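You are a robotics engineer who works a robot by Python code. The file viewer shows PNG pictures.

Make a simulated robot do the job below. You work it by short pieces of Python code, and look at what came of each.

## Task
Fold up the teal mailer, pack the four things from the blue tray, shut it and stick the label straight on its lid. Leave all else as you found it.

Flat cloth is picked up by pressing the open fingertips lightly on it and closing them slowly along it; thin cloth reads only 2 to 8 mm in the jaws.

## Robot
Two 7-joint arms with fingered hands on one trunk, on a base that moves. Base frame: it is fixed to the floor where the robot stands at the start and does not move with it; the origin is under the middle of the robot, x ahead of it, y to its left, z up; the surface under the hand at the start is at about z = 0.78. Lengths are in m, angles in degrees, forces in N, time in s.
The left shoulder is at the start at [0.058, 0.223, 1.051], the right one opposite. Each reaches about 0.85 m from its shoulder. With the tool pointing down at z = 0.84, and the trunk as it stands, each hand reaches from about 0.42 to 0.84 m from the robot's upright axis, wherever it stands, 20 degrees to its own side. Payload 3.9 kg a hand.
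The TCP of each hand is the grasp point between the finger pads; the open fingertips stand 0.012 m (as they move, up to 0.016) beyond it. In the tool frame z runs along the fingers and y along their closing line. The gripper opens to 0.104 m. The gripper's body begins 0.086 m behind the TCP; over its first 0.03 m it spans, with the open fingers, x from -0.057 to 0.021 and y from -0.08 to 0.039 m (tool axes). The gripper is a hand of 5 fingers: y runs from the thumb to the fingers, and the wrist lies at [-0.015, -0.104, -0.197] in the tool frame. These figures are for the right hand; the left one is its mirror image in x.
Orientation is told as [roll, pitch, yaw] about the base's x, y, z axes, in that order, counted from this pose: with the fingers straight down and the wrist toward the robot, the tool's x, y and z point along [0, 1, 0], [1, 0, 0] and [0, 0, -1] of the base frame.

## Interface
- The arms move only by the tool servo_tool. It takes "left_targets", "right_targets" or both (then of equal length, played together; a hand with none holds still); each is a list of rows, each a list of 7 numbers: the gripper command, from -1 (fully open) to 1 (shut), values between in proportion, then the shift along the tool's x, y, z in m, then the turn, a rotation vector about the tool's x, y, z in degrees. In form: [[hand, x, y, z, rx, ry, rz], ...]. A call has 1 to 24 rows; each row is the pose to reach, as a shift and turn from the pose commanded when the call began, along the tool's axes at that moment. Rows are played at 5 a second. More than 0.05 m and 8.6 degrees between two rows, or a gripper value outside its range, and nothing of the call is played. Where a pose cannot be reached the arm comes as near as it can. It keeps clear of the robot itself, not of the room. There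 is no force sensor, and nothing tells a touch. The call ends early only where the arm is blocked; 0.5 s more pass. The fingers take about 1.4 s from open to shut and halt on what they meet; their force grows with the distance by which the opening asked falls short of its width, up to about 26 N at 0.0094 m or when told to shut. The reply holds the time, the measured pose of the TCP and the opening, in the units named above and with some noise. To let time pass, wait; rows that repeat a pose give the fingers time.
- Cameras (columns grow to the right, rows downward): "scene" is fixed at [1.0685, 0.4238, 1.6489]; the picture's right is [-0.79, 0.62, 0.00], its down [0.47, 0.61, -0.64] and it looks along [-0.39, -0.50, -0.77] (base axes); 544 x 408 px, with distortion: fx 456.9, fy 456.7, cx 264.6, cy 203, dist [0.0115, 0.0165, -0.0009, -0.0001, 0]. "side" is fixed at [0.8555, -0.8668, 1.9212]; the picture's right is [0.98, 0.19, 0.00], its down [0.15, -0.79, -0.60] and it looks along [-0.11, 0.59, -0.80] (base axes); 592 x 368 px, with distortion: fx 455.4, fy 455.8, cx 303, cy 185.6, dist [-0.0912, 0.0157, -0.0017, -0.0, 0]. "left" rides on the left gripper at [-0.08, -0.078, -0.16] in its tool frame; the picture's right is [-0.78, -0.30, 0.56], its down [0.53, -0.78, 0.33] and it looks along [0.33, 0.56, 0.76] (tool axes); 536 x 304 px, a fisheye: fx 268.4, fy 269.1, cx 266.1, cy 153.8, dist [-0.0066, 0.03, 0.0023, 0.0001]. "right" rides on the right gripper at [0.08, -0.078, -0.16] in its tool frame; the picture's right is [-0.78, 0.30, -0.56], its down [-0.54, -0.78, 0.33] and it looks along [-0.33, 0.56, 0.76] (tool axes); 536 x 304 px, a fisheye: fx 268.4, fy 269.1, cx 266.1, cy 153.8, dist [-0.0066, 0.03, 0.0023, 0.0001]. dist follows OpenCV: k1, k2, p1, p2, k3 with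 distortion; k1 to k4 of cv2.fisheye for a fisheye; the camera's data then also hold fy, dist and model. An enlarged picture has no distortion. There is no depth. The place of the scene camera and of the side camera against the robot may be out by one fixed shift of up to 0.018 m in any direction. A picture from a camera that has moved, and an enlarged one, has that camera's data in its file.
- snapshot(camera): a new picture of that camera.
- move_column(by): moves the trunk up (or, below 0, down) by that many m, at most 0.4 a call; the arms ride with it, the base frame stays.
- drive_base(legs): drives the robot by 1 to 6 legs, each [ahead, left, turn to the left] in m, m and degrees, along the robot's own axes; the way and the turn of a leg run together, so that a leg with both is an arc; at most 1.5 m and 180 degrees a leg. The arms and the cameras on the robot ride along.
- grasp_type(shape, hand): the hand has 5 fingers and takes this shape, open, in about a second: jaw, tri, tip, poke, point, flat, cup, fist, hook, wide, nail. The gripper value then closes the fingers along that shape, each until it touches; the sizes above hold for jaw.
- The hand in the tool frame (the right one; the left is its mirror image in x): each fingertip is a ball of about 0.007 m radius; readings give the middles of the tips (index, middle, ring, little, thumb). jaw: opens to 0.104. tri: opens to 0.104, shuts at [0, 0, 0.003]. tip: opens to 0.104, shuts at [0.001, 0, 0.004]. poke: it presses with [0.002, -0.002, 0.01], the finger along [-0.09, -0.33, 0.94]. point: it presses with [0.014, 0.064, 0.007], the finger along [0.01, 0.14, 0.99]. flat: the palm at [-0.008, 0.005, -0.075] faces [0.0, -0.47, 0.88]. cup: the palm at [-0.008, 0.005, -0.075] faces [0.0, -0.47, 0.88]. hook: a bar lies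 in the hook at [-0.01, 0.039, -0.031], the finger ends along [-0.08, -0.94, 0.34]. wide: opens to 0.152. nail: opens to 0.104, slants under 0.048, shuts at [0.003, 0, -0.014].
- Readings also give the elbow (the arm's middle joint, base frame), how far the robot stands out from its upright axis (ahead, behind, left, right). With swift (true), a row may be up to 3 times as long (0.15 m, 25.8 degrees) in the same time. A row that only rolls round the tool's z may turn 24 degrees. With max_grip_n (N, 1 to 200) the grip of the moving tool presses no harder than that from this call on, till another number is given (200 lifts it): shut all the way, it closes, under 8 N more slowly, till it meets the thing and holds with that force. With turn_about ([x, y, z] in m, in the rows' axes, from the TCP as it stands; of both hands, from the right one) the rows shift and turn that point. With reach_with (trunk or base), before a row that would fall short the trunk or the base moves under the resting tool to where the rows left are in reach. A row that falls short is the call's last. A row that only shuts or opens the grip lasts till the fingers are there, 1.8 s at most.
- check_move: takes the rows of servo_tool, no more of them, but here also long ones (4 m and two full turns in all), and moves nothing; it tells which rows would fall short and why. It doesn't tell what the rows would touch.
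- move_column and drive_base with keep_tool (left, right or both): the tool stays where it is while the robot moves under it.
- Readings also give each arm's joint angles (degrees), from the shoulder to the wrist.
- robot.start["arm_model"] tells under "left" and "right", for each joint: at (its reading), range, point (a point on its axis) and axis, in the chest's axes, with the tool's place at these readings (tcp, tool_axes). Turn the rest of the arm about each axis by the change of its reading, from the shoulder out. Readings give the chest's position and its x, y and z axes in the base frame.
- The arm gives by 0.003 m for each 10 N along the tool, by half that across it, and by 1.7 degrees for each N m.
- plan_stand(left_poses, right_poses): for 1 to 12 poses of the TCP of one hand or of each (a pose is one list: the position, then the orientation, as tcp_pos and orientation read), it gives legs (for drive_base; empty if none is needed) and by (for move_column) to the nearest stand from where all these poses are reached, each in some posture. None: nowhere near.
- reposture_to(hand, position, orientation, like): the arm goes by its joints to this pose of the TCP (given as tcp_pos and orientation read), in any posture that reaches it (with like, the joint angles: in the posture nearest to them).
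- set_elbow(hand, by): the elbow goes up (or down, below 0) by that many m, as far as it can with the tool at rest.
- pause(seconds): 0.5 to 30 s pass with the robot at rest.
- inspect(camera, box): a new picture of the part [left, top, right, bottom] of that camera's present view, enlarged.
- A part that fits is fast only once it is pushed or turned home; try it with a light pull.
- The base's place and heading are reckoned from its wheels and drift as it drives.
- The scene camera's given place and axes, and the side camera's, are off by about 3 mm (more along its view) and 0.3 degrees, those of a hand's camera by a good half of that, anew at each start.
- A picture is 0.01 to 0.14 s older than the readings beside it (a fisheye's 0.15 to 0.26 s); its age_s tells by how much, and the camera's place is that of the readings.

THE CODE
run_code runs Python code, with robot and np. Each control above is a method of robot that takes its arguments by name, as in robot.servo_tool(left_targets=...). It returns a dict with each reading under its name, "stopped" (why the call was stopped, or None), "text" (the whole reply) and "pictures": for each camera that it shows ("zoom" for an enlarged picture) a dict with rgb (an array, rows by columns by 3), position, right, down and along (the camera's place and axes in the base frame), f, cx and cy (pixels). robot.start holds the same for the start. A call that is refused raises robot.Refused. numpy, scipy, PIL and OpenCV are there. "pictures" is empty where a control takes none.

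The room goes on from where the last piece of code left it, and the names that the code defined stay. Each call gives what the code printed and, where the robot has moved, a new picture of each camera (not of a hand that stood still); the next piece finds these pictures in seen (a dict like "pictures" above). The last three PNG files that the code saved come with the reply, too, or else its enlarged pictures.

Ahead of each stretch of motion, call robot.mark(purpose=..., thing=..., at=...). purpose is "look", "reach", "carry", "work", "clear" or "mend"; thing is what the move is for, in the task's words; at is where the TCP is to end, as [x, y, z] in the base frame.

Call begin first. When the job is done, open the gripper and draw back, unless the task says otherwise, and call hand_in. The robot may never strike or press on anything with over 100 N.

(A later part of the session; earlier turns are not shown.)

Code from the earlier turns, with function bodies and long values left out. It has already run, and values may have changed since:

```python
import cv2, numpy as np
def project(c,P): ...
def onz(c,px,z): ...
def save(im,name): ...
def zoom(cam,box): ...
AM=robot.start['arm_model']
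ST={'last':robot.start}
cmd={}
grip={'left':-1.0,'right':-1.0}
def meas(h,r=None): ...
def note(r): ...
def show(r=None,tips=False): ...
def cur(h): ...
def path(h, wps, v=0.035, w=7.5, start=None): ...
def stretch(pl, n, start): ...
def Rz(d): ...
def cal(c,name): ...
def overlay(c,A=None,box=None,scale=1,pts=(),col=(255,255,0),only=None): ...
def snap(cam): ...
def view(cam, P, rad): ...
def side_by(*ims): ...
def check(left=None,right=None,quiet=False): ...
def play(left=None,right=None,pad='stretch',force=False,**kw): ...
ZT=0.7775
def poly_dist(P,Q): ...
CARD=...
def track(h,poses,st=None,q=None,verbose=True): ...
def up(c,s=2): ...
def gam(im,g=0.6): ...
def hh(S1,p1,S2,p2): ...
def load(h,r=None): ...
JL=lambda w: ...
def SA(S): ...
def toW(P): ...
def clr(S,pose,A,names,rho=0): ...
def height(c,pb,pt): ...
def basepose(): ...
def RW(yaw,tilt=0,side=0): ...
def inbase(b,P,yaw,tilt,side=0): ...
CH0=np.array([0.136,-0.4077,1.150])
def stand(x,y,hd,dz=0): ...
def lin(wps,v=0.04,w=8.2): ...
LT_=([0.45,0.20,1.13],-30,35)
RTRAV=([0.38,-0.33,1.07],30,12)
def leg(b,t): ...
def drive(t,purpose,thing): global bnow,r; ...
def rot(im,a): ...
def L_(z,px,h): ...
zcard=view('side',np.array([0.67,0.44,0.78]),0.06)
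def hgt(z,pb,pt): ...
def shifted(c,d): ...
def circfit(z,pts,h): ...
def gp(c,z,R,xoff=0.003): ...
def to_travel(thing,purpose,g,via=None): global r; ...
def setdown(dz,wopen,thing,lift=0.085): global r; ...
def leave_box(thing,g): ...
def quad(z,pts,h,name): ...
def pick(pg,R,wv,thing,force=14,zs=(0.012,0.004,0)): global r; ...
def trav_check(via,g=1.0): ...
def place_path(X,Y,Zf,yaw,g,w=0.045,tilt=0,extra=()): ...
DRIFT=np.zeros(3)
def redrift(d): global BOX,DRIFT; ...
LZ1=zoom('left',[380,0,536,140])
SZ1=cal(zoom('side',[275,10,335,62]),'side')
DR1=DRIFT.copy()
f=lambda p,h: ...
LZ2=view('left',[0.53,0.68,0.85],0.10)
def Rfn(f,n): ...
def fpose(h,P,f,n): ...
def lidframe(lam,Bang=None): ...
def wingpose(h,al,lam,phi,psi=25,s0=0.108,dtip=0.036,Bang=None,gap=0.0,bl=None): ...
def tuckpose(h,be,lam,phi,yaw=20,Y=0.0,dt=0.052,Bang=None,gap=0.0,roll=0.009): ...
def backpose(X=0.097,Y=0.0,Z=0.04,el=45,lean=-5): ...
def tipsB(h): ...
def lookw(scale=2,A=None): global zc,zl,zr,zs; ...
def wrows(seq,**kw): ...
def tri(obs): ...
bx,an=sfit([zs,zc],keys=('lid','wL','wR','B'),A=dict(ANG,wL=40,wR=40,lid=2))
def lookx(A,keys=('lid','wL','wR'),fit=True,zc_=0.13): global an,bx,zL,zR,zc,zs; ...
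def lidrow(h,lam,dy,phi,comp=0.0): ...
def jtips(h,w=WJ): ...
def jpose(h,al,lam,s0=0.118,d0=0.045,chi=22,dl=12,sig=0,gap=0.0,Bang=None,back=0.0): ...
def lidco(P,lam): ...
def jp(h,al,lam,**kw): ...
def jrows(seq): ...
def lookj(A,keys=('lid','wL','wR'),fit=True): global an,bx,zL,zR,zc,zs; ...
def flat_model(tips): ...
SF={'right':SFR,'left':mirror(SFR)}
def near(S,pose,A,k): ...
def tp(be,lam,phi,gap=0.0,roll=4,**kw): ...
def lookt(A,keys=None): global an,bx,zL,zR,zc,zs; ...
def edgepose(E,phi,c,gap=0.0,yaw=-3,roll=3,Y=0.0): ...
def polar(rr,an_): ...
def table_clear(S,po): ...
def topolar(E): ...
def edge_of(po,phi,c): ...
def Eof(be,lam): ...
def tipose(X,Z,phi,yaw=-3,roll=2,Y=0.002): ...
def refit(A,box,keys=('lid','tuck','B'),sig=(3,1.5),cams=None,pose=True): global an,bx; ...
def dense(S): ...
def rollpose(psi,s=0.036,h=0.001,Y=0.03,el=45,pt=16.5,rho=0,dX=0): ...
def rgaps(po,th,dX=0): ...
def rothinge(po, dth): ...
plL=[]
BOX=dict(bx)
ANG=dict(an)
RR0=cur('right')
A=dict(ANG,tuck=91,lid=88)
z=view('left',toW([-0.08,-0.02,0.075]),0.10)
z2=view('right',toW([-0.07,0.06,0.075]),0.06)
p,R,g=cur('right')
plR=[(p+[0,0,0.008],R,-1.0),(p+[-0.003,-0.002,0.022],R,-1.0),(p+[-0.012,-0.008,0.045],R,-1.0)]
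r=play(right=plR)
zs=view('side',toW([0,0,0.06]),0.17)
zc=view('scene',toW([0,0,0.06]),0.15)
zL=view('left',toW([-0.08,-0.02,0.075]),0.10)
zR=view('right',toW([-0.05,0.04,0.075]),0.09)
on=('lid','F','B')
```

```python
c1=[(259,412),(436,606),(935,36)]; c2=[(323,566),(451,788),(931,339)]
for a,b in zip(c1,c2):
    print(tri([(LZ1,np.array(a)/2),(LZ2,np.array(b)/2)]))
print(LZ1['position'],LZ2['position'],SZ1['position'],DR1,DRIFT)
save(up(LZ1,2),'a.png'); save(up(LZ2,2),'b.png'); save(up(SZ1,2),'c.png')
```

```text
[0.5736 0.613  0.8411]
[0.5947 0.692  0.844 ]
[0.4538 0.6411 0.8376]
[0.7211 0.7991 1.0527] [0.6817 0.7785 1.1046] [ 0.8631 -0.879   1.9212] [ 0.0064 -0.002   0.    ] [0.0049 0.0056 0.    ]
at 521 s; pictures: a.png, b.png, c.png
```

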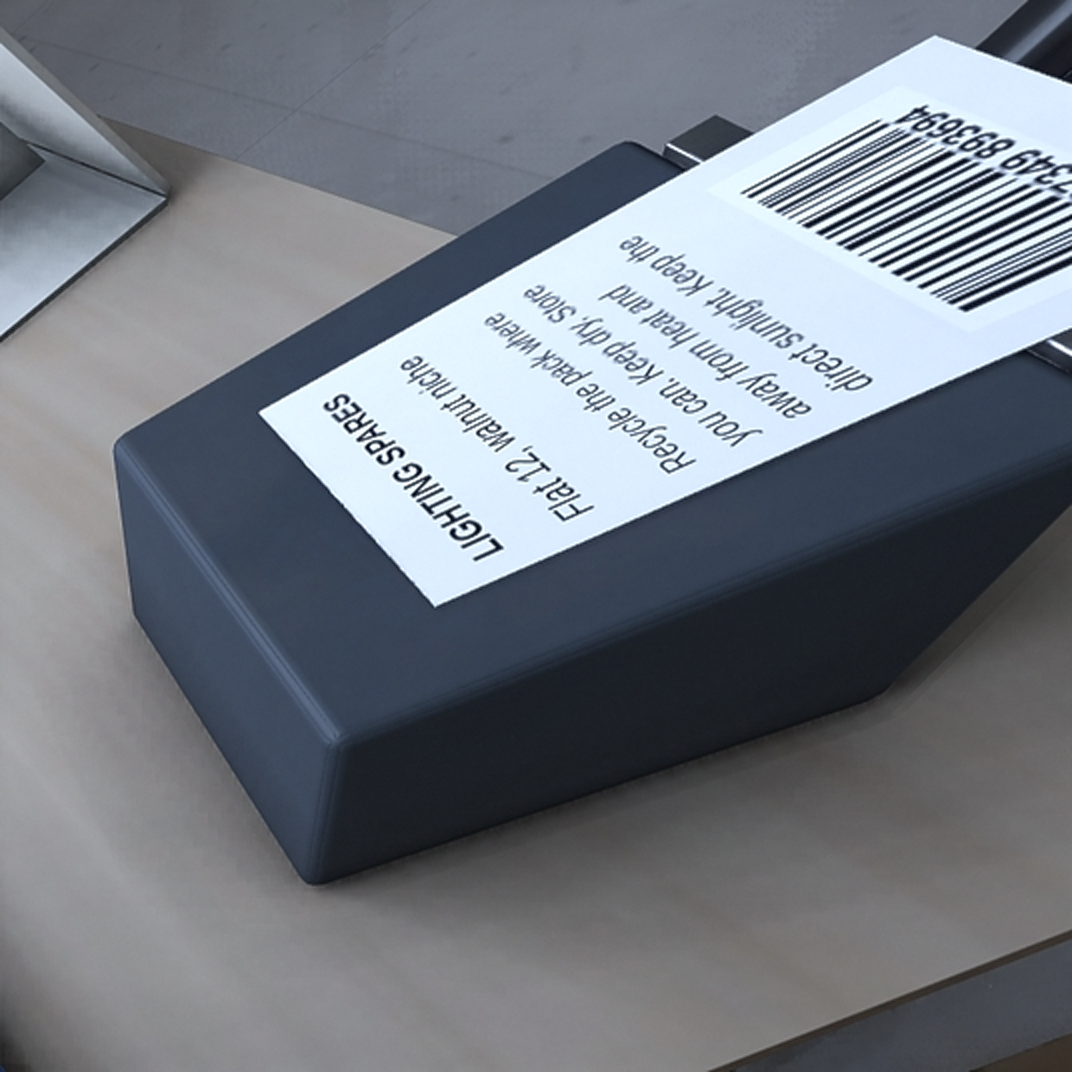

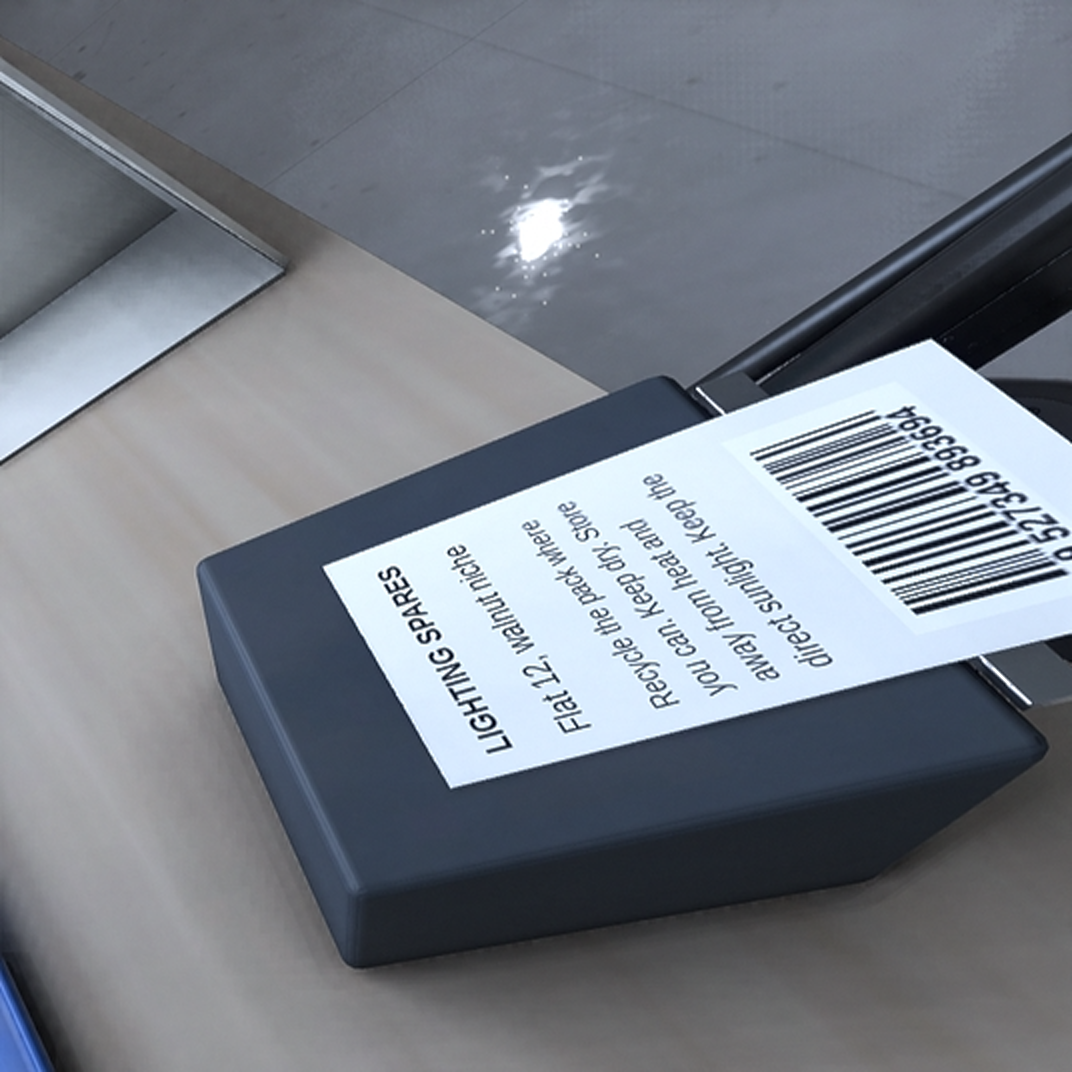

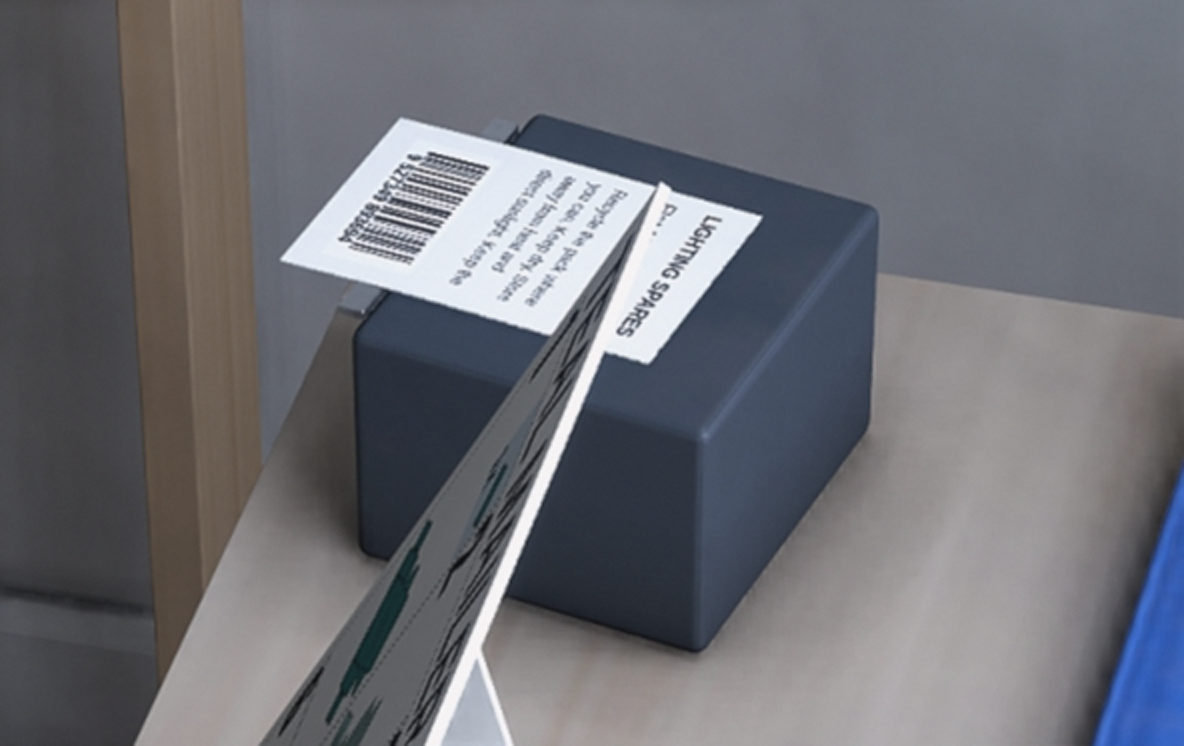

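```python
cs=[(650,364),(762,216),(281,261),(402,118)]
for a,b,s in zip(c1,c2,cs):
    P=tri([(LZ1,np.array(a)/2),(LZ2,np.array(b)/2),(SZ1,np.array(s)/2)]); print(P.round(4),[(np.array(project(c,P))*2-np.array(u)).round(1) for c,u in ((LZ1,a),(LZ2,b),(SZ1,s))])
B1=onz(SZ1,np.array([700,652])/2,ZT); B2=onz(SZ1,np.array([362,552])/2,ZT); print(B1,B2)
for B,t in ((B1,(705,433)),(B2,(357,335))):
    zz=np.linspace(0.8,0.9,201); e=[np.linalg.norm(np.array(project(SZ1,np.array([B[0],B[1],z])))*2-t) for z in zz]; print(zz[np.argmin(e)],min(e))
# dispenser corner seen in the hand camera: base and top of the +x,+y corner
for c,b,t in ((LZ1,(314,884),(334,742)),(LZ2,(355,967),(355,893))):
    B=onz(c,np.array(b)/2,ZT); e=[np.linalg.norm(np.array(project(c,np.array([B[0],B[1],z])))*2-t) for z in zz]; print(B.round(4),zz[np.argmin(e)],min(e))
for z in (0.850,0.855,0.86):
    Q=np.array([onz(SZ1,np.array(s)/2,z) for s in cs]); print(z,Q.round(4).tolist(),np.linalg.norm(Q[0]-Q[1]).round(4),np.linalg.norm(Q[0]-Q[2]).round(4),np.degrees(np.arctan2(*(Q[0]-Q[2])[1::-1])).round(1))
    for c,cc in ((LZ1,c1),(LZ2,c2)):
        Q=np.array([onz(c,np.array(s)/2,z) for s in cc]); print('   ',Q.round(4).tolist(),np.linalg.norm(Q[0]-Q[1]).round(4),np.linalg.norm(Q[0]-Q[2]).round(4),np.degrees(np.arctan2(*(Q[0]-Q[2])[1::-1])).round(1))
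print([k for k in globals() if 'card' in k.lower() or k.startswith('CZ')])
```

```text
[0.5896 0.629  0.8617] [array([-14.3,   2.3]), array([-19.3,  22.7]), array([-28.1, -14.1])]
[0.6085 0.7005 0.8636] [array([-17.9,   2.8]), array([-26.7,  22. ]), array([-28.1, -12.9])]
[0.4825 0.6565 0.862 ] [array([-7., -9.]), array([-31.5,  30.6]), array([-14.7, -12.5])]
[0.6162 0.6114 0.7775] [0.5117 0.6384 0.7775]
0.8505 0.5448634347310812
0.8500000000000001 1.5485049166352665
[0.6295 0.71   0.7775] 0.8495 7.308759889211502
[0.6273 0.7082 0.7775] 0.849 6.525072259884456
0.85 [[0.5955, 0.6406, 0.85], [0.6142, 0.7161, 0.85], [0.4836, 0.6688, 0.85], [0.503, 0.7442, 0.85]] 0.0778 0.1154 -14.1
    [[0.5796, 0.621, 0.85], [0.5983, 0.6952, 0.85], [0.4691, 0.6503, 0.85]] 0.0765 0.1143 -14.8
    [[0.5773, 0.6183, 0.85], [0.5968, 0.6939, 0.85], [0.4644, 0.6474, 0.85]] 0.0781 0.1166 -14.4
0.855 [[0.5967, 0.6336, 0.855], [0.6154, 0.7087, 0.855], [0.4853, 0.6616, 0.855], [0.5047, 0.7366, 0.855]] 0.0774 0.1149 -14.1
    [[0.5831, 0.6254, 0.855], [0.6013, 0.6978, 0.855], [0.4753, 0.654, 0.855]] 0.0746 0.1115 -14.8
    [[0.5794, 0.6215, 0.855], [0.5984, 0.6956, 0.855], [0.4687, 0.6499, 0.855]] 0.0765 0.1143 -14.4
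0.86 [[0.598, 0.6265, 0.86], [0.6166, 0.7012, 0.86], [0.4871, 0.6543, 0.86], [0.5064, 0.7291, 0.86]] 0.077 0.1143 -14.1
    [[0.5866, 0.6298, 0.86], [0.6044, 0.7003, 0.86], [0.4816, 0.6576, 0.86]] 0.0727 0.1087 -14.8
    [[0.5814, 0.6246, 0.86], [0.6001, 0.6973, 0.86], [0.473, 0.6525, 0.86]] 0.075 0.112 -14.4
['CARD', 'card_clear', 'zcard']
at 521 s; pictures: none, as the robot has not moved
```

```python
LU=np.array([np.cos(np.radians(-14.5)),np.sin(np.radians(-14.5)),0]); LV=np.array([-LU[1],LU[0],0])
for c,end,pts in ((LZ1,(935,36),[(715,116),(665,146),(625,141),(1047,337)]),(LZ2,(931,339),[(742,372),(697,388),(668,376),(1030,708),(1046,745)]),(SZ1,(281,261),[(338,307),(361,313),(357,335),(490,120),(538,114)])):
    E=onz(c,np.array(end)/2,0.851)
    print([np.round([(onz(c,np.array(p)/2,0.8495)-E)@LU,(onz(c,np.array(p)/2,0.8495)-E)@LV],4).tolist() for p in pts])
c=cal(snap('side'),'side')
print('legs',[onz(c,np.array(p),0).round(2).tolist() for p in ((86,100),(123,52),(252,110),(277,50))])
for z in (0.7,0.75,0.8,0.9): print(z,[onz(c,np.array(p),z).round(2).tolist() for p in ((243,10),(150,0),(251,0))])
print({k:v for k,v in ST['last'].items() if 'stands' in k}); print(AM['left']['range'])
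z=zoom('side',[0,0,340,210]); save(up(z,2),'a.png')
LE=np.array([0.4776,0.6868,0.851])
def lpose(d,dz=0,tilt=88,yaw=-14.5,dv=0,E=None): 
    E=LE if E is None else E
    return (E+LU*d+LV*dv+[0,0,dz],RW(yaw,tilt))
for b in ((0.02,0.45,11),(0.0,0.45,0),(0.02,0.50,5),(-0.02,0.5,0),(0.02,0.40,11)):
    print(b); track('left',[lpose(-0.08,0.05,70),lpose(-0.04),lpose(0.009),lpose(-0.08,0.06,80)],st=stand(*b,dz=1.149-CH0[2]),q=[35,15,-101,99,98,85,-81])
```

```text
[[0.0233, -0.013], [0.0313, -0.0126], [0.0338, -0.0205], [0.0296, 0.074]]
[[0.024, -0.0119], [0.0318, -0.0123], [0.034, -0.0195], [0.0321, 0.0899], [0.0343, 0.0978]]
[[0.0234, -0.0107], [0.0306, -0.0105], [0.0342, -0.0203], [0.0225, 0.09], [0.0338, 0.0987]]
legs [[-0.88, 0.94, 0.0], [-0.85, 1.44, 0.0], [0.18, 1.04, 0.0], [0.2, 1.64, 0.0]]
0.7 [[0.21, 1.0, 0.7], [-0.28, 1.02, 0.7], [0.22, 1.1, 0.7]]
0.75 [[0.23, 0.93, 0.75], [-0.23, 0.94, 0.75], [0.25, 1.02, 0.75]]
0.8 [[0.26, 0.85, 0.8], [-0.19, 0.86, 0.8], [0.27, 0.94, 0.8]]
0.9 [[0.31, 0.7, 0.9], [-0.09, 0.71, 0.9], [0.33, 0.78, 0.9]]
{'stands out': [0.61, 0.387, 0.398, 0.512]}
[[-66.0, 170.0], [-23.0, 147.0], [-147.0, 147.0], [2.0, 144.0], [-164.0, 164.0], [-115.0, 115.0], [-172.0, 172.0]]
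(0.02, 0.45, 11)
Traceback (most recent call last):
  File "code336", line 15, in <module>
    print(b); track('left',[lpose(-0.08,0.05,70),lpose(-0.04),lpose(0.009),lpose(-0.08,0.06,80)],st=stand(*b,dz=1.149-CH0[2]),q=[35,15,-101,99,98,85,-81])
                                                                                                    ~~~~~^^^^^^^^^^^^^^^^^^^^
  File "code216", line 4, in stand
    Q=Rz(hd-b0[2])
            ~~^^^
KeyError: 2
at 521 s; pictures: a.png
```

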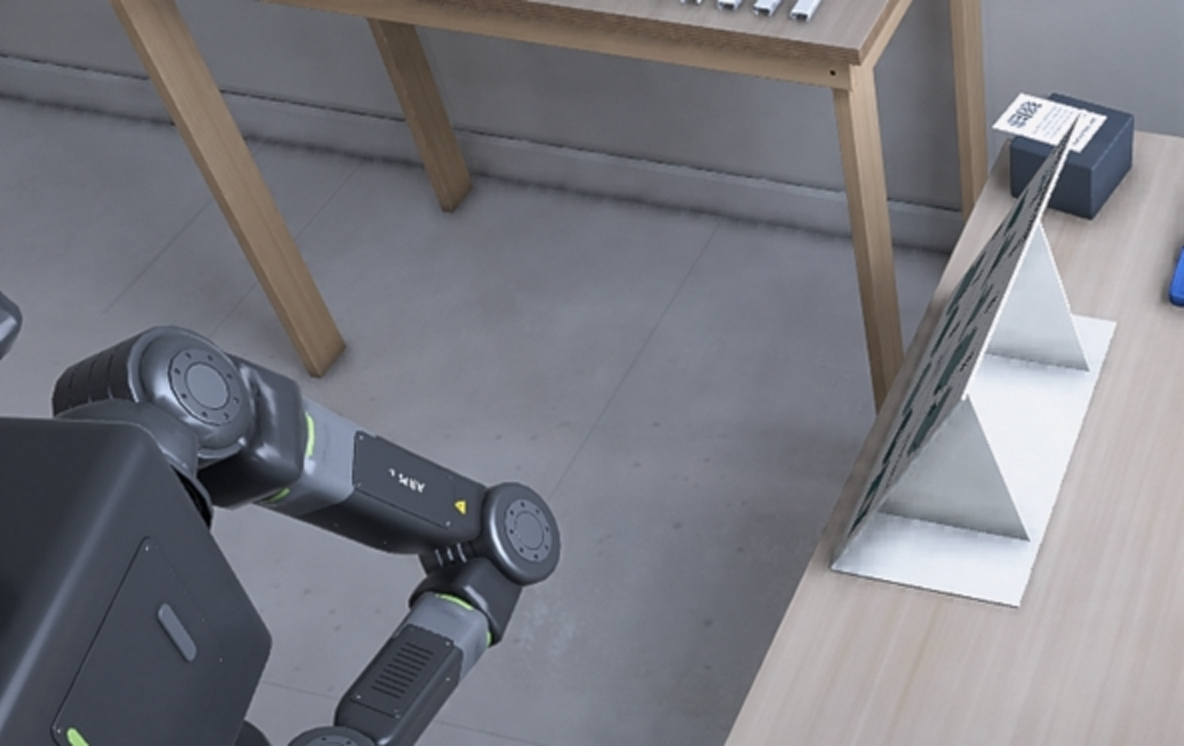

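```python
_r=ST['last']; BASE1=np.array(_r['robot x, y, heading']); CH1=np.array(_r['chest position']); AX1=np.array(_r['chest axes'])
def stand(x,y,hd,dz=0):
    Q=Rz(hd-BASE1[2])
    return {'chest position':np.array([x,y,0])+Q@(CH1-[BASE1[0],BASE1[1],0])+[0,0,dz],'chest axes':AX1@Q.T}
print(AX1,[onz(c,np.array([247,14.4]),z).round(2).tolist() for z in (0.7,0.75,0.8)])
for b in ((0.02,0.45,11),(0.0,0.45,0),(0.0,0.40,11),(-0.04,0.42,5),(0.02,0.36,11),(0.0,0.42,-5)):
    print(b); track('left',[lpose(-0.08,0.05,70),lpose(-0.04),lpose(0.009),lpose(-0.08,0.06,80)],st=stand(*b),q=[35,15,-101,99,98,85,-81])
```

```text
[[ 0.9795  0.1924 -0.0597]
 [-0.1927  0.9813  0.0008]
 [ 0.0587  0.0107  0.9982]] [[0.24, 0.97, 0.7], [0.26, 0.9, 0.75], [0.29, 0.82, 0.8]]
(0.02, 0.45, 11)
  e 0.000 0.0 [  49.   67. -101.  120.   90.   64.  -41.] elb [0.05 0.98 1.04] wr [0.19 0.78 0.87] card 0.401
  e 0.000 0.0 [  44.   47. -101.   91.   77.   85.  -28.] elb [0.11 0.93 0.96] wr [0.25 0.76 0.75] card 0.345
  e 0.000 0.0 [ 47.  42. -99.  84.  79.  81. -26.] elb [0.14 0.91 0.96] wr [0.3  0.75 0.75] card 0.309
  e 0.000 0.0 [  48.   63. -102.  115.   82.   74.  -37.] elb [0.06 0.97 1.02] wr [0.2  0.77 0.84] card 0.389
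(0.0, 0.45, 0)
  e 0.000 0.0 [  43.   75. -100.  123.   91.   74.  -42.] elb [0.09 0.99 1.06] wr [0.19 0.78 0.87] card 0.401
  e 0.000 0.0 [ 39.  55. -99.  94.  80.  91. -31.] elb [0.14 0.93 0.98] wr [0.25 0.76 0.75] card 0.345
  e 0.000 0.0 [ 42.  51. -97.  88.  83.  87. -29.] elb [0.17 0.92 0.97] wr [0.3  0.75 0.75] card 0.309
  e 0.000 0.0 [  41.   71. -100.  117.   84.   83.  -39.] elb [0.1  0.98 1.05] wr [0.2  0.77 0.84] card 0.389
(0.0, 0.4, 11)
  e 0.000 0.0 [  52.   71. -100.  114.   87.   61.  -30.] elb [0.02 0.94 1.06] wr [0.19 0.78 0.87] card 0.401
  e 0.000 0.0 [ 45.  50. -99.  85.  76.  84. -19.] elb [0.08 0.89 0.98] wr [0.25 0.76 0.75] card 0.345
  e 0.000 0.0 [ 48.  44. -98.  77.  78.  81. -17.] elb [0.11 0.87 0.97] wr [0.3  0.75 0.75] card 0.309
  e 0.000 0.0 [  49.   66. -100.  109.   81.   72.  -27.] elb [0.03 0.93 1.04] wr [0.2  0.77 0.84] card 0.389
(-0.04, 0.42, 5)
  e 0.000 0.0 [ 50.  71. -97. 114.  92.  64. -34.] elb [0.03 0.96 1.06] wr [0.19 0.78 0.87] card 0.401
  e 0.000 0.0 [ 44.  50. -97.  84.  80.  85. -21.] elb [0.09 0.9  0.98] wr [0.25 0.76 0.75] card 0.345
  e 0.000 0.0 [ 47.  44. -96.  76.  82.  81. -19.] elb [0.12 0.87 0.97] wr [0.3  0.75 0.75] card 0.309
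  e 0.000 0.0 [ 48.  67. -98. 108.  85.  74. -30.] elb [0.04 0.95 1.04] wr [0.2  0.77 0.84] card 0.389
(0.02, 0.36, 11)
  e 0.000 0.0 [  50.   76. -100.  112.   81.   63.  -22.] elb [0.01 0.91 1.08] wr [0.19 0.78 0.87] card 0.401
  e 0.000 0.0 [ 43.  55. -98.  84.  74.  86. -14.] elb [0.08 0.86 0.99] wr [0.25 0.76 0.75] card 0.345
  e 0.000 0.0 [ 46.  49. -97.  78.  76.  82. -12.] elb [0.11 0.84 0.98] wr [0.3  0.75 0.75] card 0.309
  e 0.000 0.0 [ 47.  72. -98. 107.  77.  74. -20.] elb [0.03 0.9  1.06] wr [0.2  0.77 0.84] card 0.389
(0.0, 0.42, -5)
  e 0.000 0.0 [  39.   83. -100.  122.   89.   79.  -36.] elb [0.11 0.96 1.1 ] wr [0.19 0.78 0.87] card 0.401
  e 0.000 0.0 [ 35.  62. -98.  94.  81.  97. -28.] elb [0.16 0.91 1.  ] wr [0.25 0.76 0.75] card 0.345
  e 0.000 0.0 [ 39.  58. -96.  89.  84.  92. -26.] elb [0.18 0.9  0.99] wr [0.3  0.75 0.75] card 0.309
  e 0.000 0.0 [  37.   78. -100.  117.   83.   89.  -34.] elb [0.12 0.95 1.07] wr [0.2  0.77 0.84] card 0.389
at 521 s; pictures: none, as the robot has not moved
```

```python
LS=(0.0,0.40,11.0)
pLT=inbase(BASE1,[0.40,0.10,0.93],-20,62)
pR,RR=cmd['right']; pRT=(np.array([BASE1[0],BASE1[1],0])+Rz(BASE1[2])@np.array([0.33,-0.23,0.98]),RR)
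plL=path('left',[pLT+(-1.0,)],w=8.2); plR=path('right',[(pR+[-0.03,-0.02,0.05],RR,-1.0),pRT+(-1.0,)],w=8.2)
print(len(plL),len(plR),check(plL,plR)); track('left',plL[::2]+plL[-1:]); track('right',plR[::2]+plR[-1:])
def ride(po,b0_,b1_):
    Q=Rz(b1_[2]-b0_[2]); return (np.array([b1_[0],b1_[1],0])+Q@(po[0]-[b0_[0],b0_[1],0]),Q@po[1])
def cardgap(S,po):
    S=SA(S); P=po[0]+S[:,:3]@po[1].T; return int(1000*min((poly_dist(P,Q)-S[:,3]).min() for Q in CARD))
for t in np.linspace(0,1,9):
    b=BASE1*(1-t)+np.array(LS)*t; a1=ride(pLT,BASE1,b); a2=ride(pRT,BASE1,b)
    print(b.round(2),cardgap(JL(0.104),a1),table_clear(JL(0.104),a1),cardgap(SF['right'],a2),a1[0].round(3))
n=max(len(plL),len(plR)); print([hh(SF['left'],a,SF['right'],b) for a,b in zip(stretch(plL,n,cur('left')),stretch(plR,n,cur('right')))])
```

```text
right right hand would fall short: row 7, 8 (row 7: joint 4 at its end (1 is at the shoulder); short by 0.012 m and 0.0 degrees; the last pose is in reach with the trunk moved by 0.05 m; with reach_with the robot looks for a place from which the rows are in reach)
6 8 False
  e 0.000 0.0 [  31.   30.  -93.  133.  132.   85. -104.] elb [ 0.17 -0.04  0.89] wr [ 0.19 -0.34  0.92] card 0.266
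  e 0.000 0.0 [ 35.  41. -91. 136. 126.  76. -96.] elb [0.15 0.01 0.92] wr [ 0.2  -0.29  0.93] card 0.282
  e 0.000 0.0 [ 38.  51. -89. 137. 119.  68. -84.] elb [0.14 0.05 0.97] wr [ 0.22 -0.24  0.93] card 0.293
  e 0.000 0.0 [ 40.  56. -88. 136. 115.  65. -77.] elb [0.13 0.06 0.99] wr [ 0.23 -0.22  0.93] card 0.290
  e 0.000 0.0 [ 22.  44. -30. 117.  38. -41.  19.] elb [ 0.28 -0.85  0.92] wr [ 0.47 -0.63  0.99] card 0.599
  e 0.000 0.0 [ 17.  52. -24. 128.  41. -44.  24.] elb [ 0.26 -0.89  0.95] wr [ 0.44 -0.65  1.03] card 0.635
  e 0.000 0.0 [  4.  63. -11. 138.  45. -41.  29.] elb [ 0.22 -0.93  1.  ] wr [ 0.39 -0.69  1.06] card 0.682
  e 0.005 5.9 [-23.  66.  22. 141.  72. -38.  10.] elb [ 0.17 -0.96  1.03] wr [ 0.37 -0.74  1.09] card 0.740
  e 0.007 9.3 [-35.  64.  38. 141.  89. -40.  -2.] elb [ 0.14 -0.96  1.03] wr [ 0.36 -0.77  1.1 ] card 0.756
[ 0.08 -0.44 11.2 ] 251 90 566 [ 0.451 -0.265  0.93 ]
[ 0.07 -0.34 11.18] 161 90 464 [ 0.441 -0.16   0.93 ]
[ 0.06 -0.23 11.15] 98 91 365 [ 0.432 -0.055  0.93 ]
[ 0.05 -0.13 11.12] 92 95 270 [0.422 0.05  0.93 ]
[ 0.04 -0.02 11.1 ] 105 100 181 [0.412 0.155 0.93 ]
[ 0.03  0.08 11.08] 118 107 117 [0.403 0.26  0.93 ]
[ 0.02  0.19 11.05] 131 115 108 [0.393 0.365 0.93 ]
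[ 0.01  0.29 11.02] 147 125 121 [0.383 0.47  0.93 ]
[ 0.   0.4 11. ] 200 135 135 [0.374 0.574 0.93 ]
[101, 127, 128, 141, 163, 183, 210, 242]
at 521 s; pictures: scene, side
```

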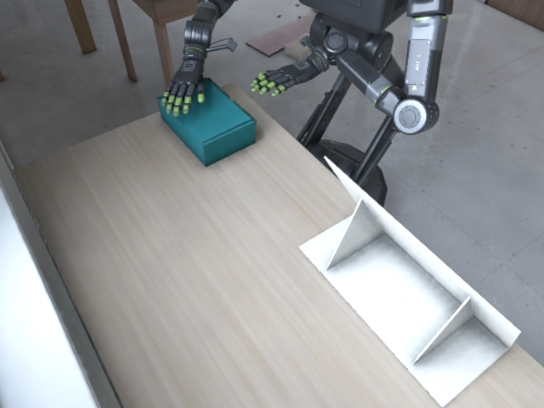

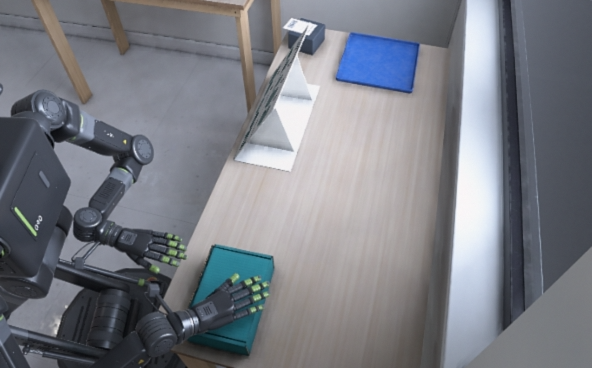

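```python
pRT=(np.array([BASE1[0],BASE1[1],0])+Rz(BASE1[2])@np.array([0.37,-0.19,0.91]),RR)
plR=path('right',[(pR+[-0.03,-0.015,0.035],RR,-1.0),pRT+(-1.0,)],w=8.2)
track('right',plR[-1:])
cg=[cardgap(SF['right'],ride(pRT,BASE1,BASE1*(1-t)+np.array(LS)*t)) for t in np.linspace(0,1,13)]; print(cg)
n=max(len(plL),len(plR)); hg=[hh(SF['left'],a,SF['right'],b) for a,b in zip(stretch(plL,n,cur('left')),stretch(plR,n,cur('right')))]; print(hg)
assert min(cg)>45 and min(hg)>40
robot.mark(purpose='reach',thing='label',at=[float(x) for x in pLT[0]])
r=play(left=plL,right=plR); show(r)
r=note(robot.grasp_type(shape='tri',hand='left')); grip['left']=-1.0; print(r['left_fingertips'],r['left_width'])
zs0=view('side',toW([0,0,0.06]),0.17); zc0=view('scene',toW([0,0,0.06]),0.15)
save(gam(up(zs0,2),0.75),'a.png'); save(gam(up(zc0,2),0.75),'b.png')
```

```text
e 0.001 1.3 [-11.  66.  -4. 141.  39. -34.  31.] elb [ 0.19 -0.95  1.01] wr [ 0.36 -0.7   1.03] card 0.696
[514, 444, 375, 307, 239, 174, 112, 56, 40, 47, 57, 66, 75]
[97, 120, 129, 150, 168, 196]
Traceback (most recent call last):
  File "code339", line 6, in <module>
    assert min(cg)>45 and min(hg)>40
           ^^^^^^^^^^^^^^^^^^^^^^^^^
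AssertionError
at 521 s; pictures: none, as the robot has not moved
```

```python
pRT=(np.array([BASE1[0],BASE1[1],0])+Rz(BASE1[2])@np.array([0.375,-0.17,0.925]),Rz(20)@RR)
plR=path('right',[(pR+[-0.03,-0.01,0.04],Rz(4)@RR,-1.0),pRT+(-1.0,)],w=8.2)
track('right',plR[1::2]+plR[-1:])
cg=[cardgap(SF['right'],ride(pRT,BASE1,BASE1*(1-t)+np.array(LS)*t)) for t in np.linspace(0,1,13)]; print(cg)
n=max(len(plL),len(plR)); hg=[hh(SF['left'],a,SF['right'],b) for a,b in zip(stretch(plL,n,cur('left')),stretch(plR,n,cur('right')))]; print(hg)
assert min(cg)>55 and min(hg)>40
robot.mark(purpose='reach',thing='label',at=[float(x) for x in pLT[0]])
r=play(left=plL,right=plR); show(r)
r=note(robot.grasp_type(shape='tri',hand='left')); grip['left']=-1.0; print(r['left_fingertips'],r['left_width'])
zs0=view('side',toW([0,0,0.06]),0.17); zc0=view('scene',toW([0,0,0.06]),0.15)
save(gam(up(zs0,2),0.75),'a.png'); save(gam(up(zc0,2),0.75),'b.png')
```

```text
e 0.000 0.0 [ 23.  48. -31. 119.  44. -40.  17.] elb [ 0.28 -0.87  0.94] wr [ 0.47 -0.63  1.  ] card 0.608
  e 0.000 0.0 [ 20.  61. -30. 127.  59. -34.  10.] elb [ 0.26 -0.92  0.99] wr [ 0.44 -0.67  1.03] card 0.652
  e 0.000 0.0 [ 14.  76. -26. 133.  82. -25.  -6.] elb [ 0.24 -0.96  1.07] wr [ 0.42 -0.71  1.05] card 0.693
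  e 0.000 0.0 [ 14.  76. -26. 133.  82. -25.  -6.] elb [ 0.24 -0.96  1.07] wr [ 0.42 -0.71  1.05] card 0.693
[479, 410, 341, 273, 206, 142, 86, 53, 49, 56, 66, 75, 84]
[101, 120, 119, 135, 149, 167]
Traceback (most recent call last):
  File "code340", line 6, in <module>
    assert min(cg)>55 and min(hg)>40
           ^^^^^^^^^^^^^^^^^^^^^^^^^
AssertionError
at 521 s; pictures: none, as the robot has not moved
```

```python
LS=(-0.02,0.40,11.0)
pRT=(np.array([BASE1[0],BASE1[1],0])+Rz(BASE1[2])@np.array([0.385,-0.16,0.94]),Rz(20)@RR)
plR=path('right',[(pR+[-0.03,-0.005,0.04],Rz(4)@RR,-1.0),pRT+(-1.0,)],w=8.2)
track('right',plR[-1:]); track('left',[lpose(-0.06,0.02,80),lpose(0.009)],st=stand(*LS),q=[35,15,-101,99,98,85,-81])
cg=[cardgap(SF['right'],ride(pRT,BASE1,BASE1*(1-t)+np.array(LS)*t)) for t in np.linspace(0,1,13)]; print(cg)
n=max(len(plL),len(plR)); hg=[hh(SF['left'],a,SF['right'],b) for a,b in zip(stretch(plL,n,cur('left')),stretch(plR,n,cur('right')))]; print(hg)
assert min(cg)>55 and min(hg)>40
robot.mark(purpose='reach',thing='label',at=[float(x) for x in pLT[0]])
r=play(left=plL,right=plR); show(r)
r=note(robot.grasp_type(shape='tri',hand='left')); grip['left']=-1.0; print(r['left_fingertips'],r['left_width'])
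zs0=view('side',toW([0,0,0.06]),0.17); zc0=view('scene',toW([0,0,0.06]),0.15)
save(gam(up(zs0,2),0.75),'a.png'); save(gam(up(zc0,2),0.75),'b.png')
```

```text
e 0.000 0.0 [ 16.  69. -21. 132.  79. -34.  -3.] elb [ 0.25 -0.94  1.03] wr [ 0.42 -0.7   1.07] card 0.681
  e 0.000 0.0 [  53.   57. -105.   96.   83.   76.  -23.] elb [0.06 0.91 1.02] wr [0.22 0.77 0.8 ] card 0.369
  e 0.000 0.0 [  52.   41. -103.   73.   82.   82.  -15.] elb [0.12 0.86 0.97] wr [0.3  0.75 0.75] card 0.309
[467, 398, 330, 262, 196, 135, 85, 61, 61, 72, 82, 92, 102]
[99, 118, 115, 128, 143, 160]
t 523.3 stopped None base [0.078, -0.4404, 11.2] chest [0.0665, -0.4415, 1.1498]
  left [ 0.4496 -0.2658  0.9314] [0.2, -61.1, -8.1] w 0.096 d(mm) [-1.4 -1.2  1.4] da 1.3 q [ 39  55 -88 137 116  66 -80] elb [0.13 0.06 0.98]
  right [ 0.4865 -0.5237  0.9383] [6.8, -27.2, 58.7] w 0.0 d(mm) [-0.2 -1.1 -1.7] da 1.1 q [ 21  73 -29 132  80 -29  -3] elb [ 0.26 -0.95  1.05]
[[-0.009, 0.0597, 0.002], [0.0093, 0.0593, 0.0036], [0.0242, -0.0068, -0.05], [0.0381, -0.0085, -0.0558], [-0.0089, -0.0525, 0.0039]] 0.0984
at 524 s; pictures: scene, right, left, side, a.png, b.png
```

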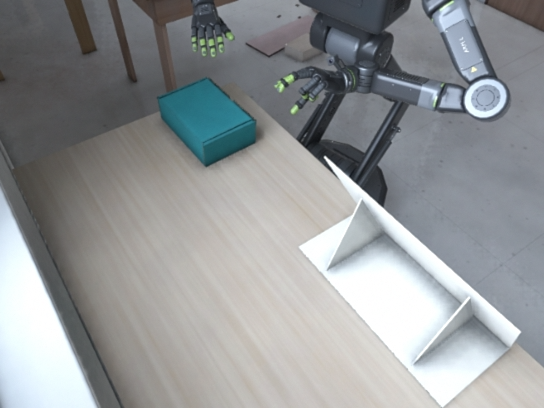

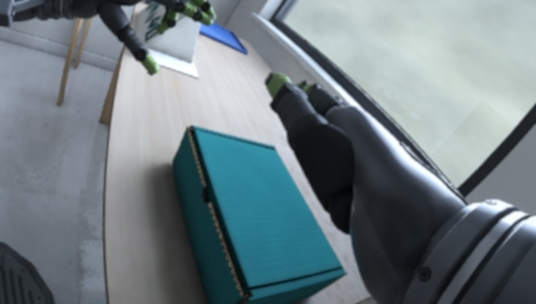

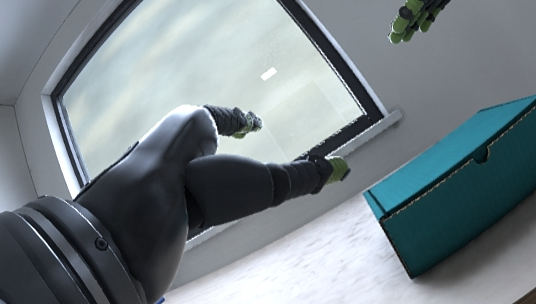

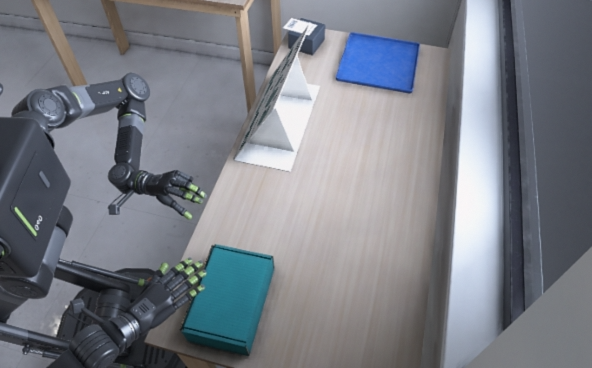

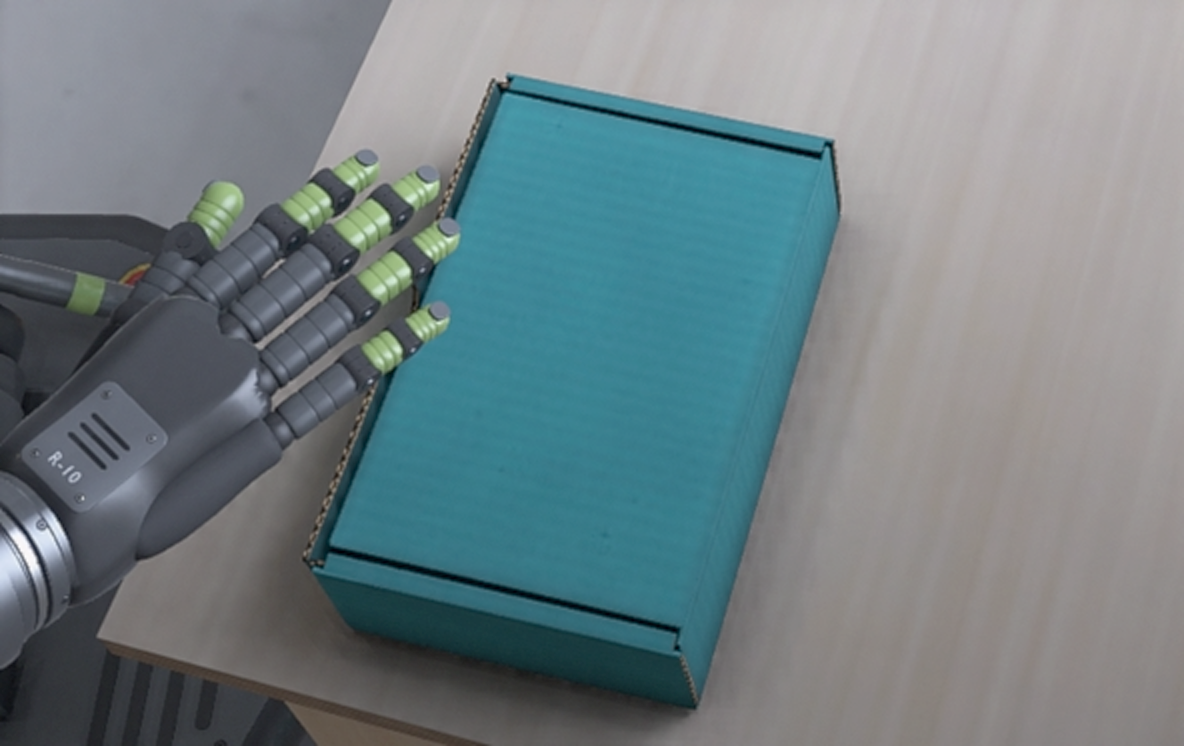

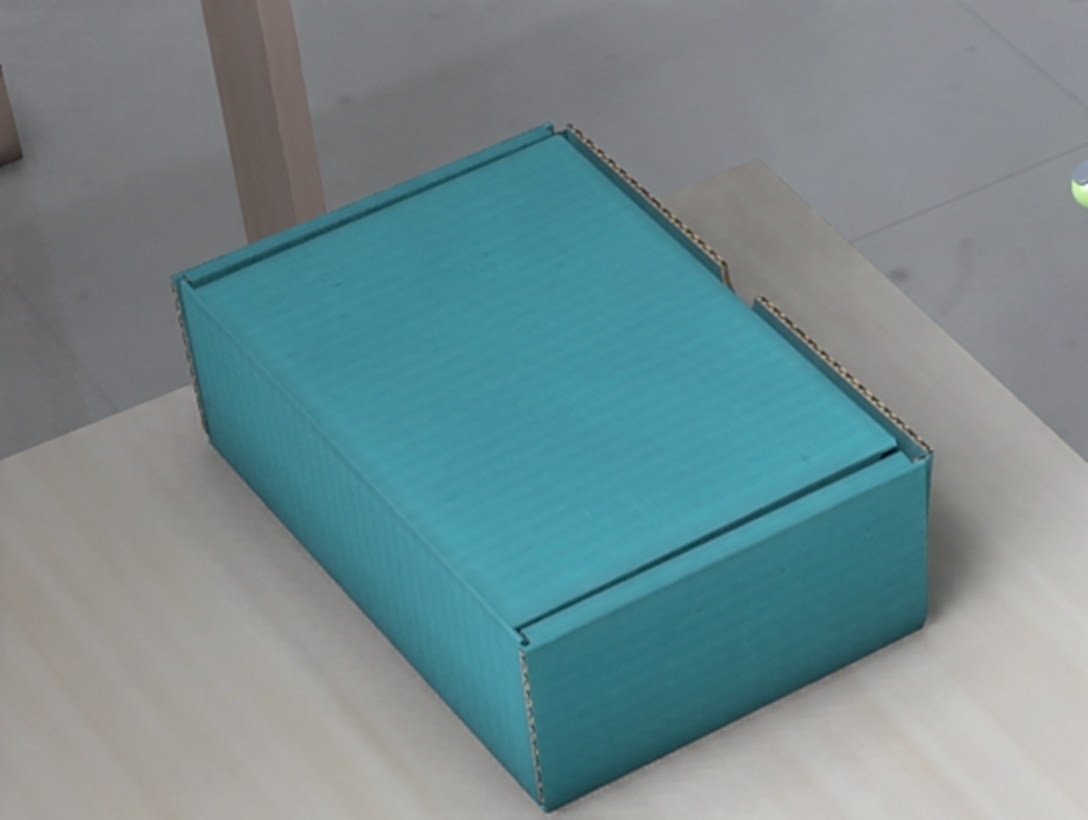

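```python
drive(LS,'reach','label')
zl=view('left',LE+LU*0.03,0.11); zsd=view('side',[0.47,0.66,0.88],0.2)
save(gam(up(zl,2),0.7),'a.png'); save(gam(up(zsd,2),0.8),'b.png')
print(project(zl,LE)*2 if isinstance(project(zl,LE),np.ndarray) else project(zl,LE))
```

```text
leg [ 0.066  0.844 -0.2  ]
t 528.9 stopped None base [-0.018, 0.4027, 10.3] chest [-0.0292, 0.3983, 1.1478]
  left [0.3542 0.5699 0.931 ] [0.3, -61.1, -8.9] w 0.0978 d(mm) [0. 0. 0.] da 0.0 q [ 39  55 -88 137 116  66 -80] elb [0.04 0.9  0.98]
  right [0.3899 0.3131 0.9393] [6.8, -27.2, 57.9] w 0.0 d(mm) [0. 0. 0.] da 0.0 q [ 21  73 -29 132  80 -29  -3] elb [ 0.15 -0.11  1.05]
[478.4084 854.9213]
at 529 s; pictures: scene, right, left, side, a.png, b.png
```

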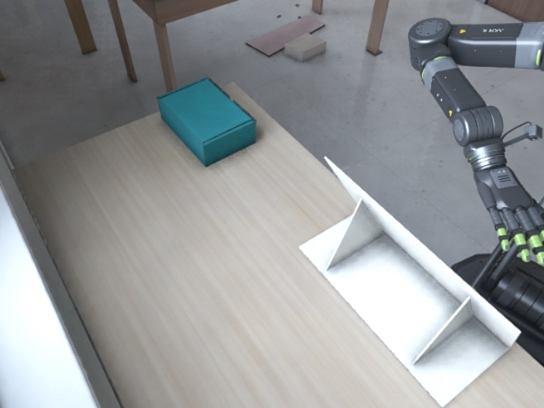

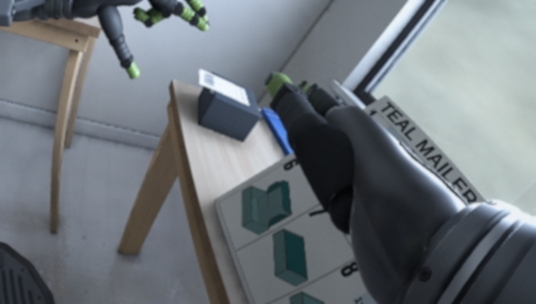

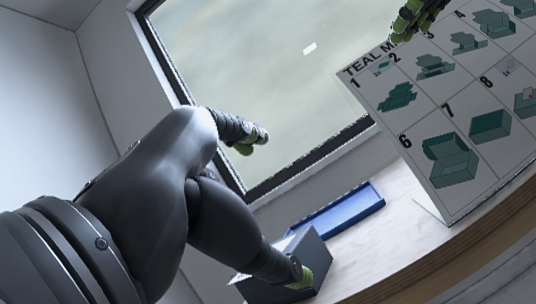

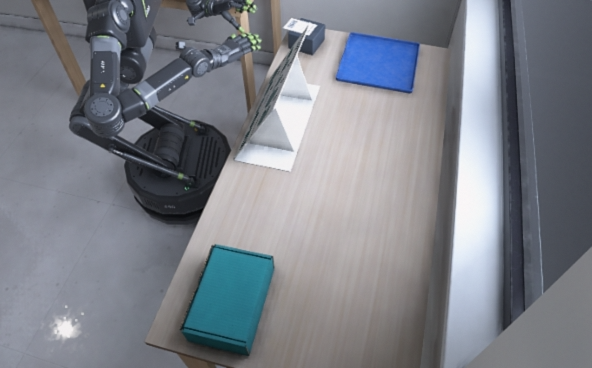

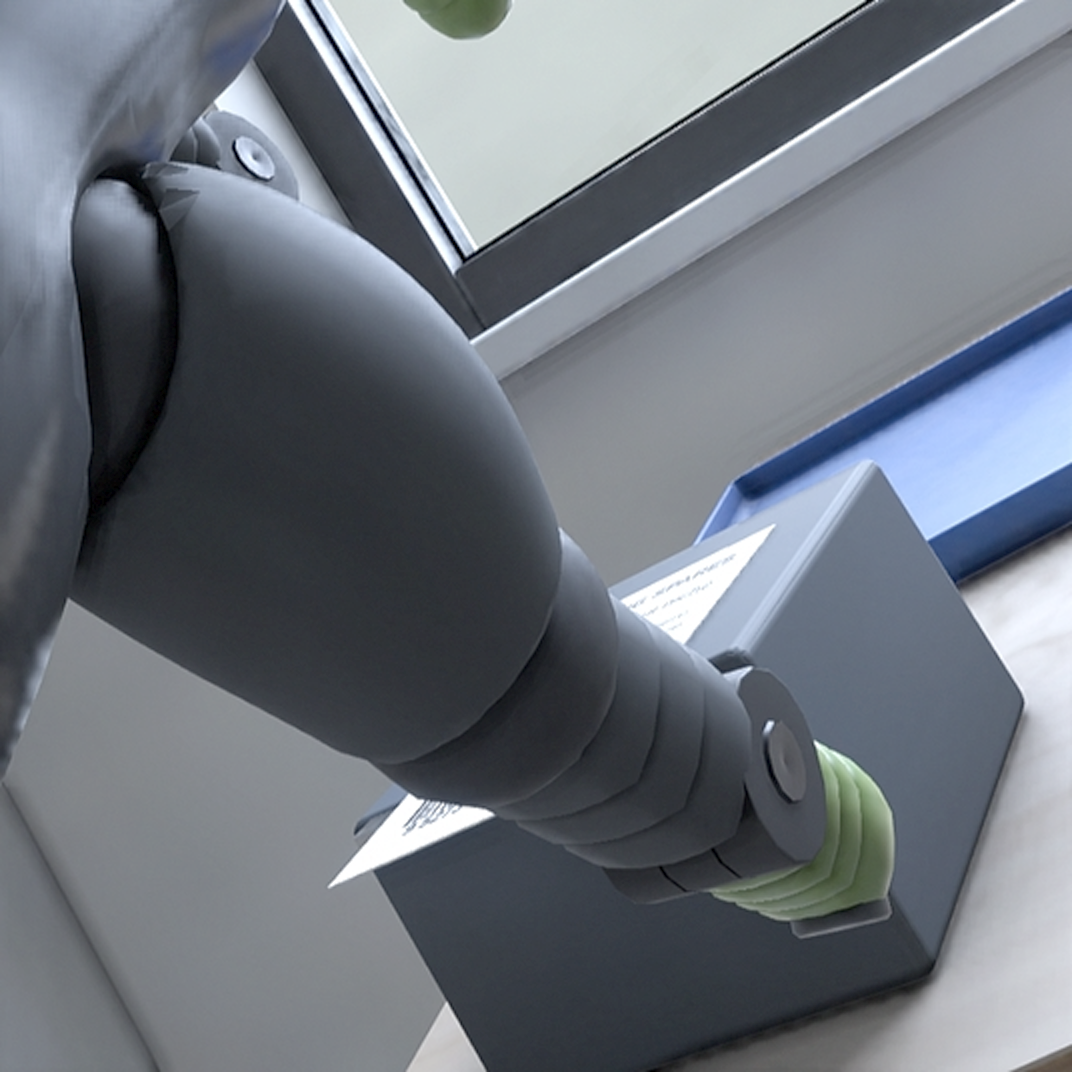

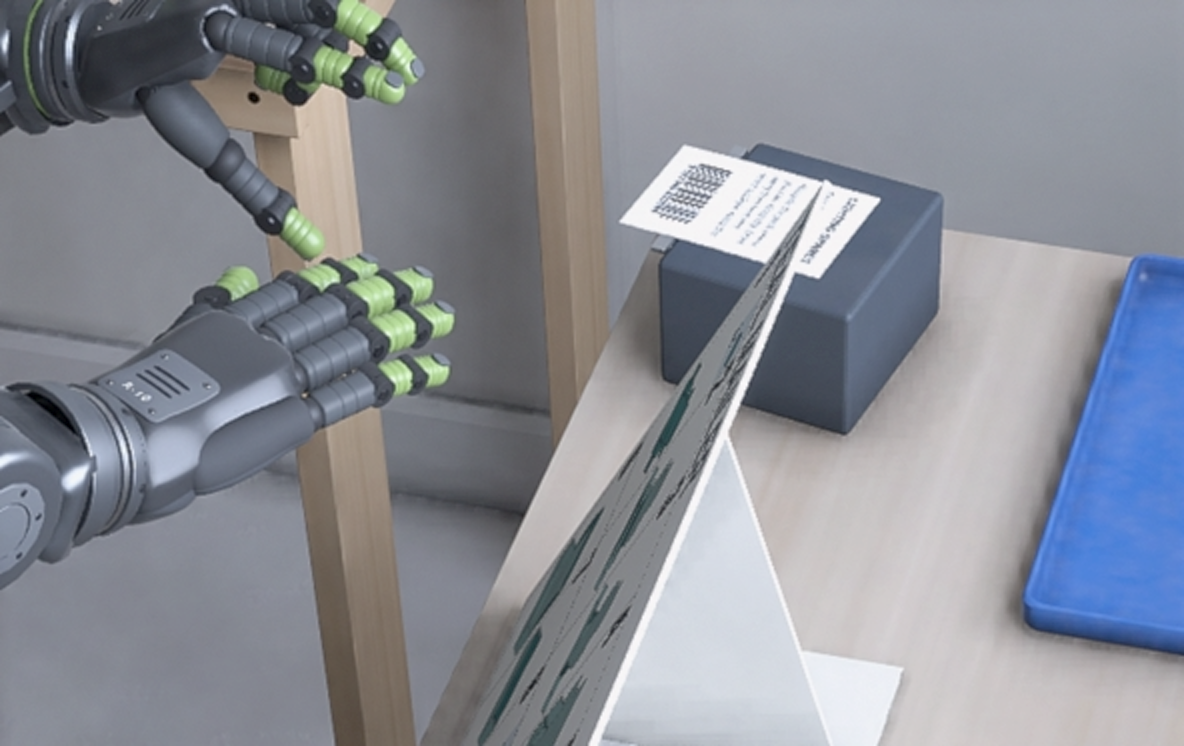

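```python
zr=view('right',LE+LU*0.05,0.085)
save(gam(up(zr,2),0.8),'a.png')
zk=zoom('left',[455,40,536,140]); save(gam(up(zk,2),0.6),'b.png')
save(gam(up(zcard,2) if isinstance(zcard,dict) else zcard,0.8),'c.png')
print(zr['position'],zl['position'])
```

```text
[0.2611 0.2228 1.0526] [0.1685 0.5181 0.9404]
at 532 s; pictures: a.png, b.png, c.png
```

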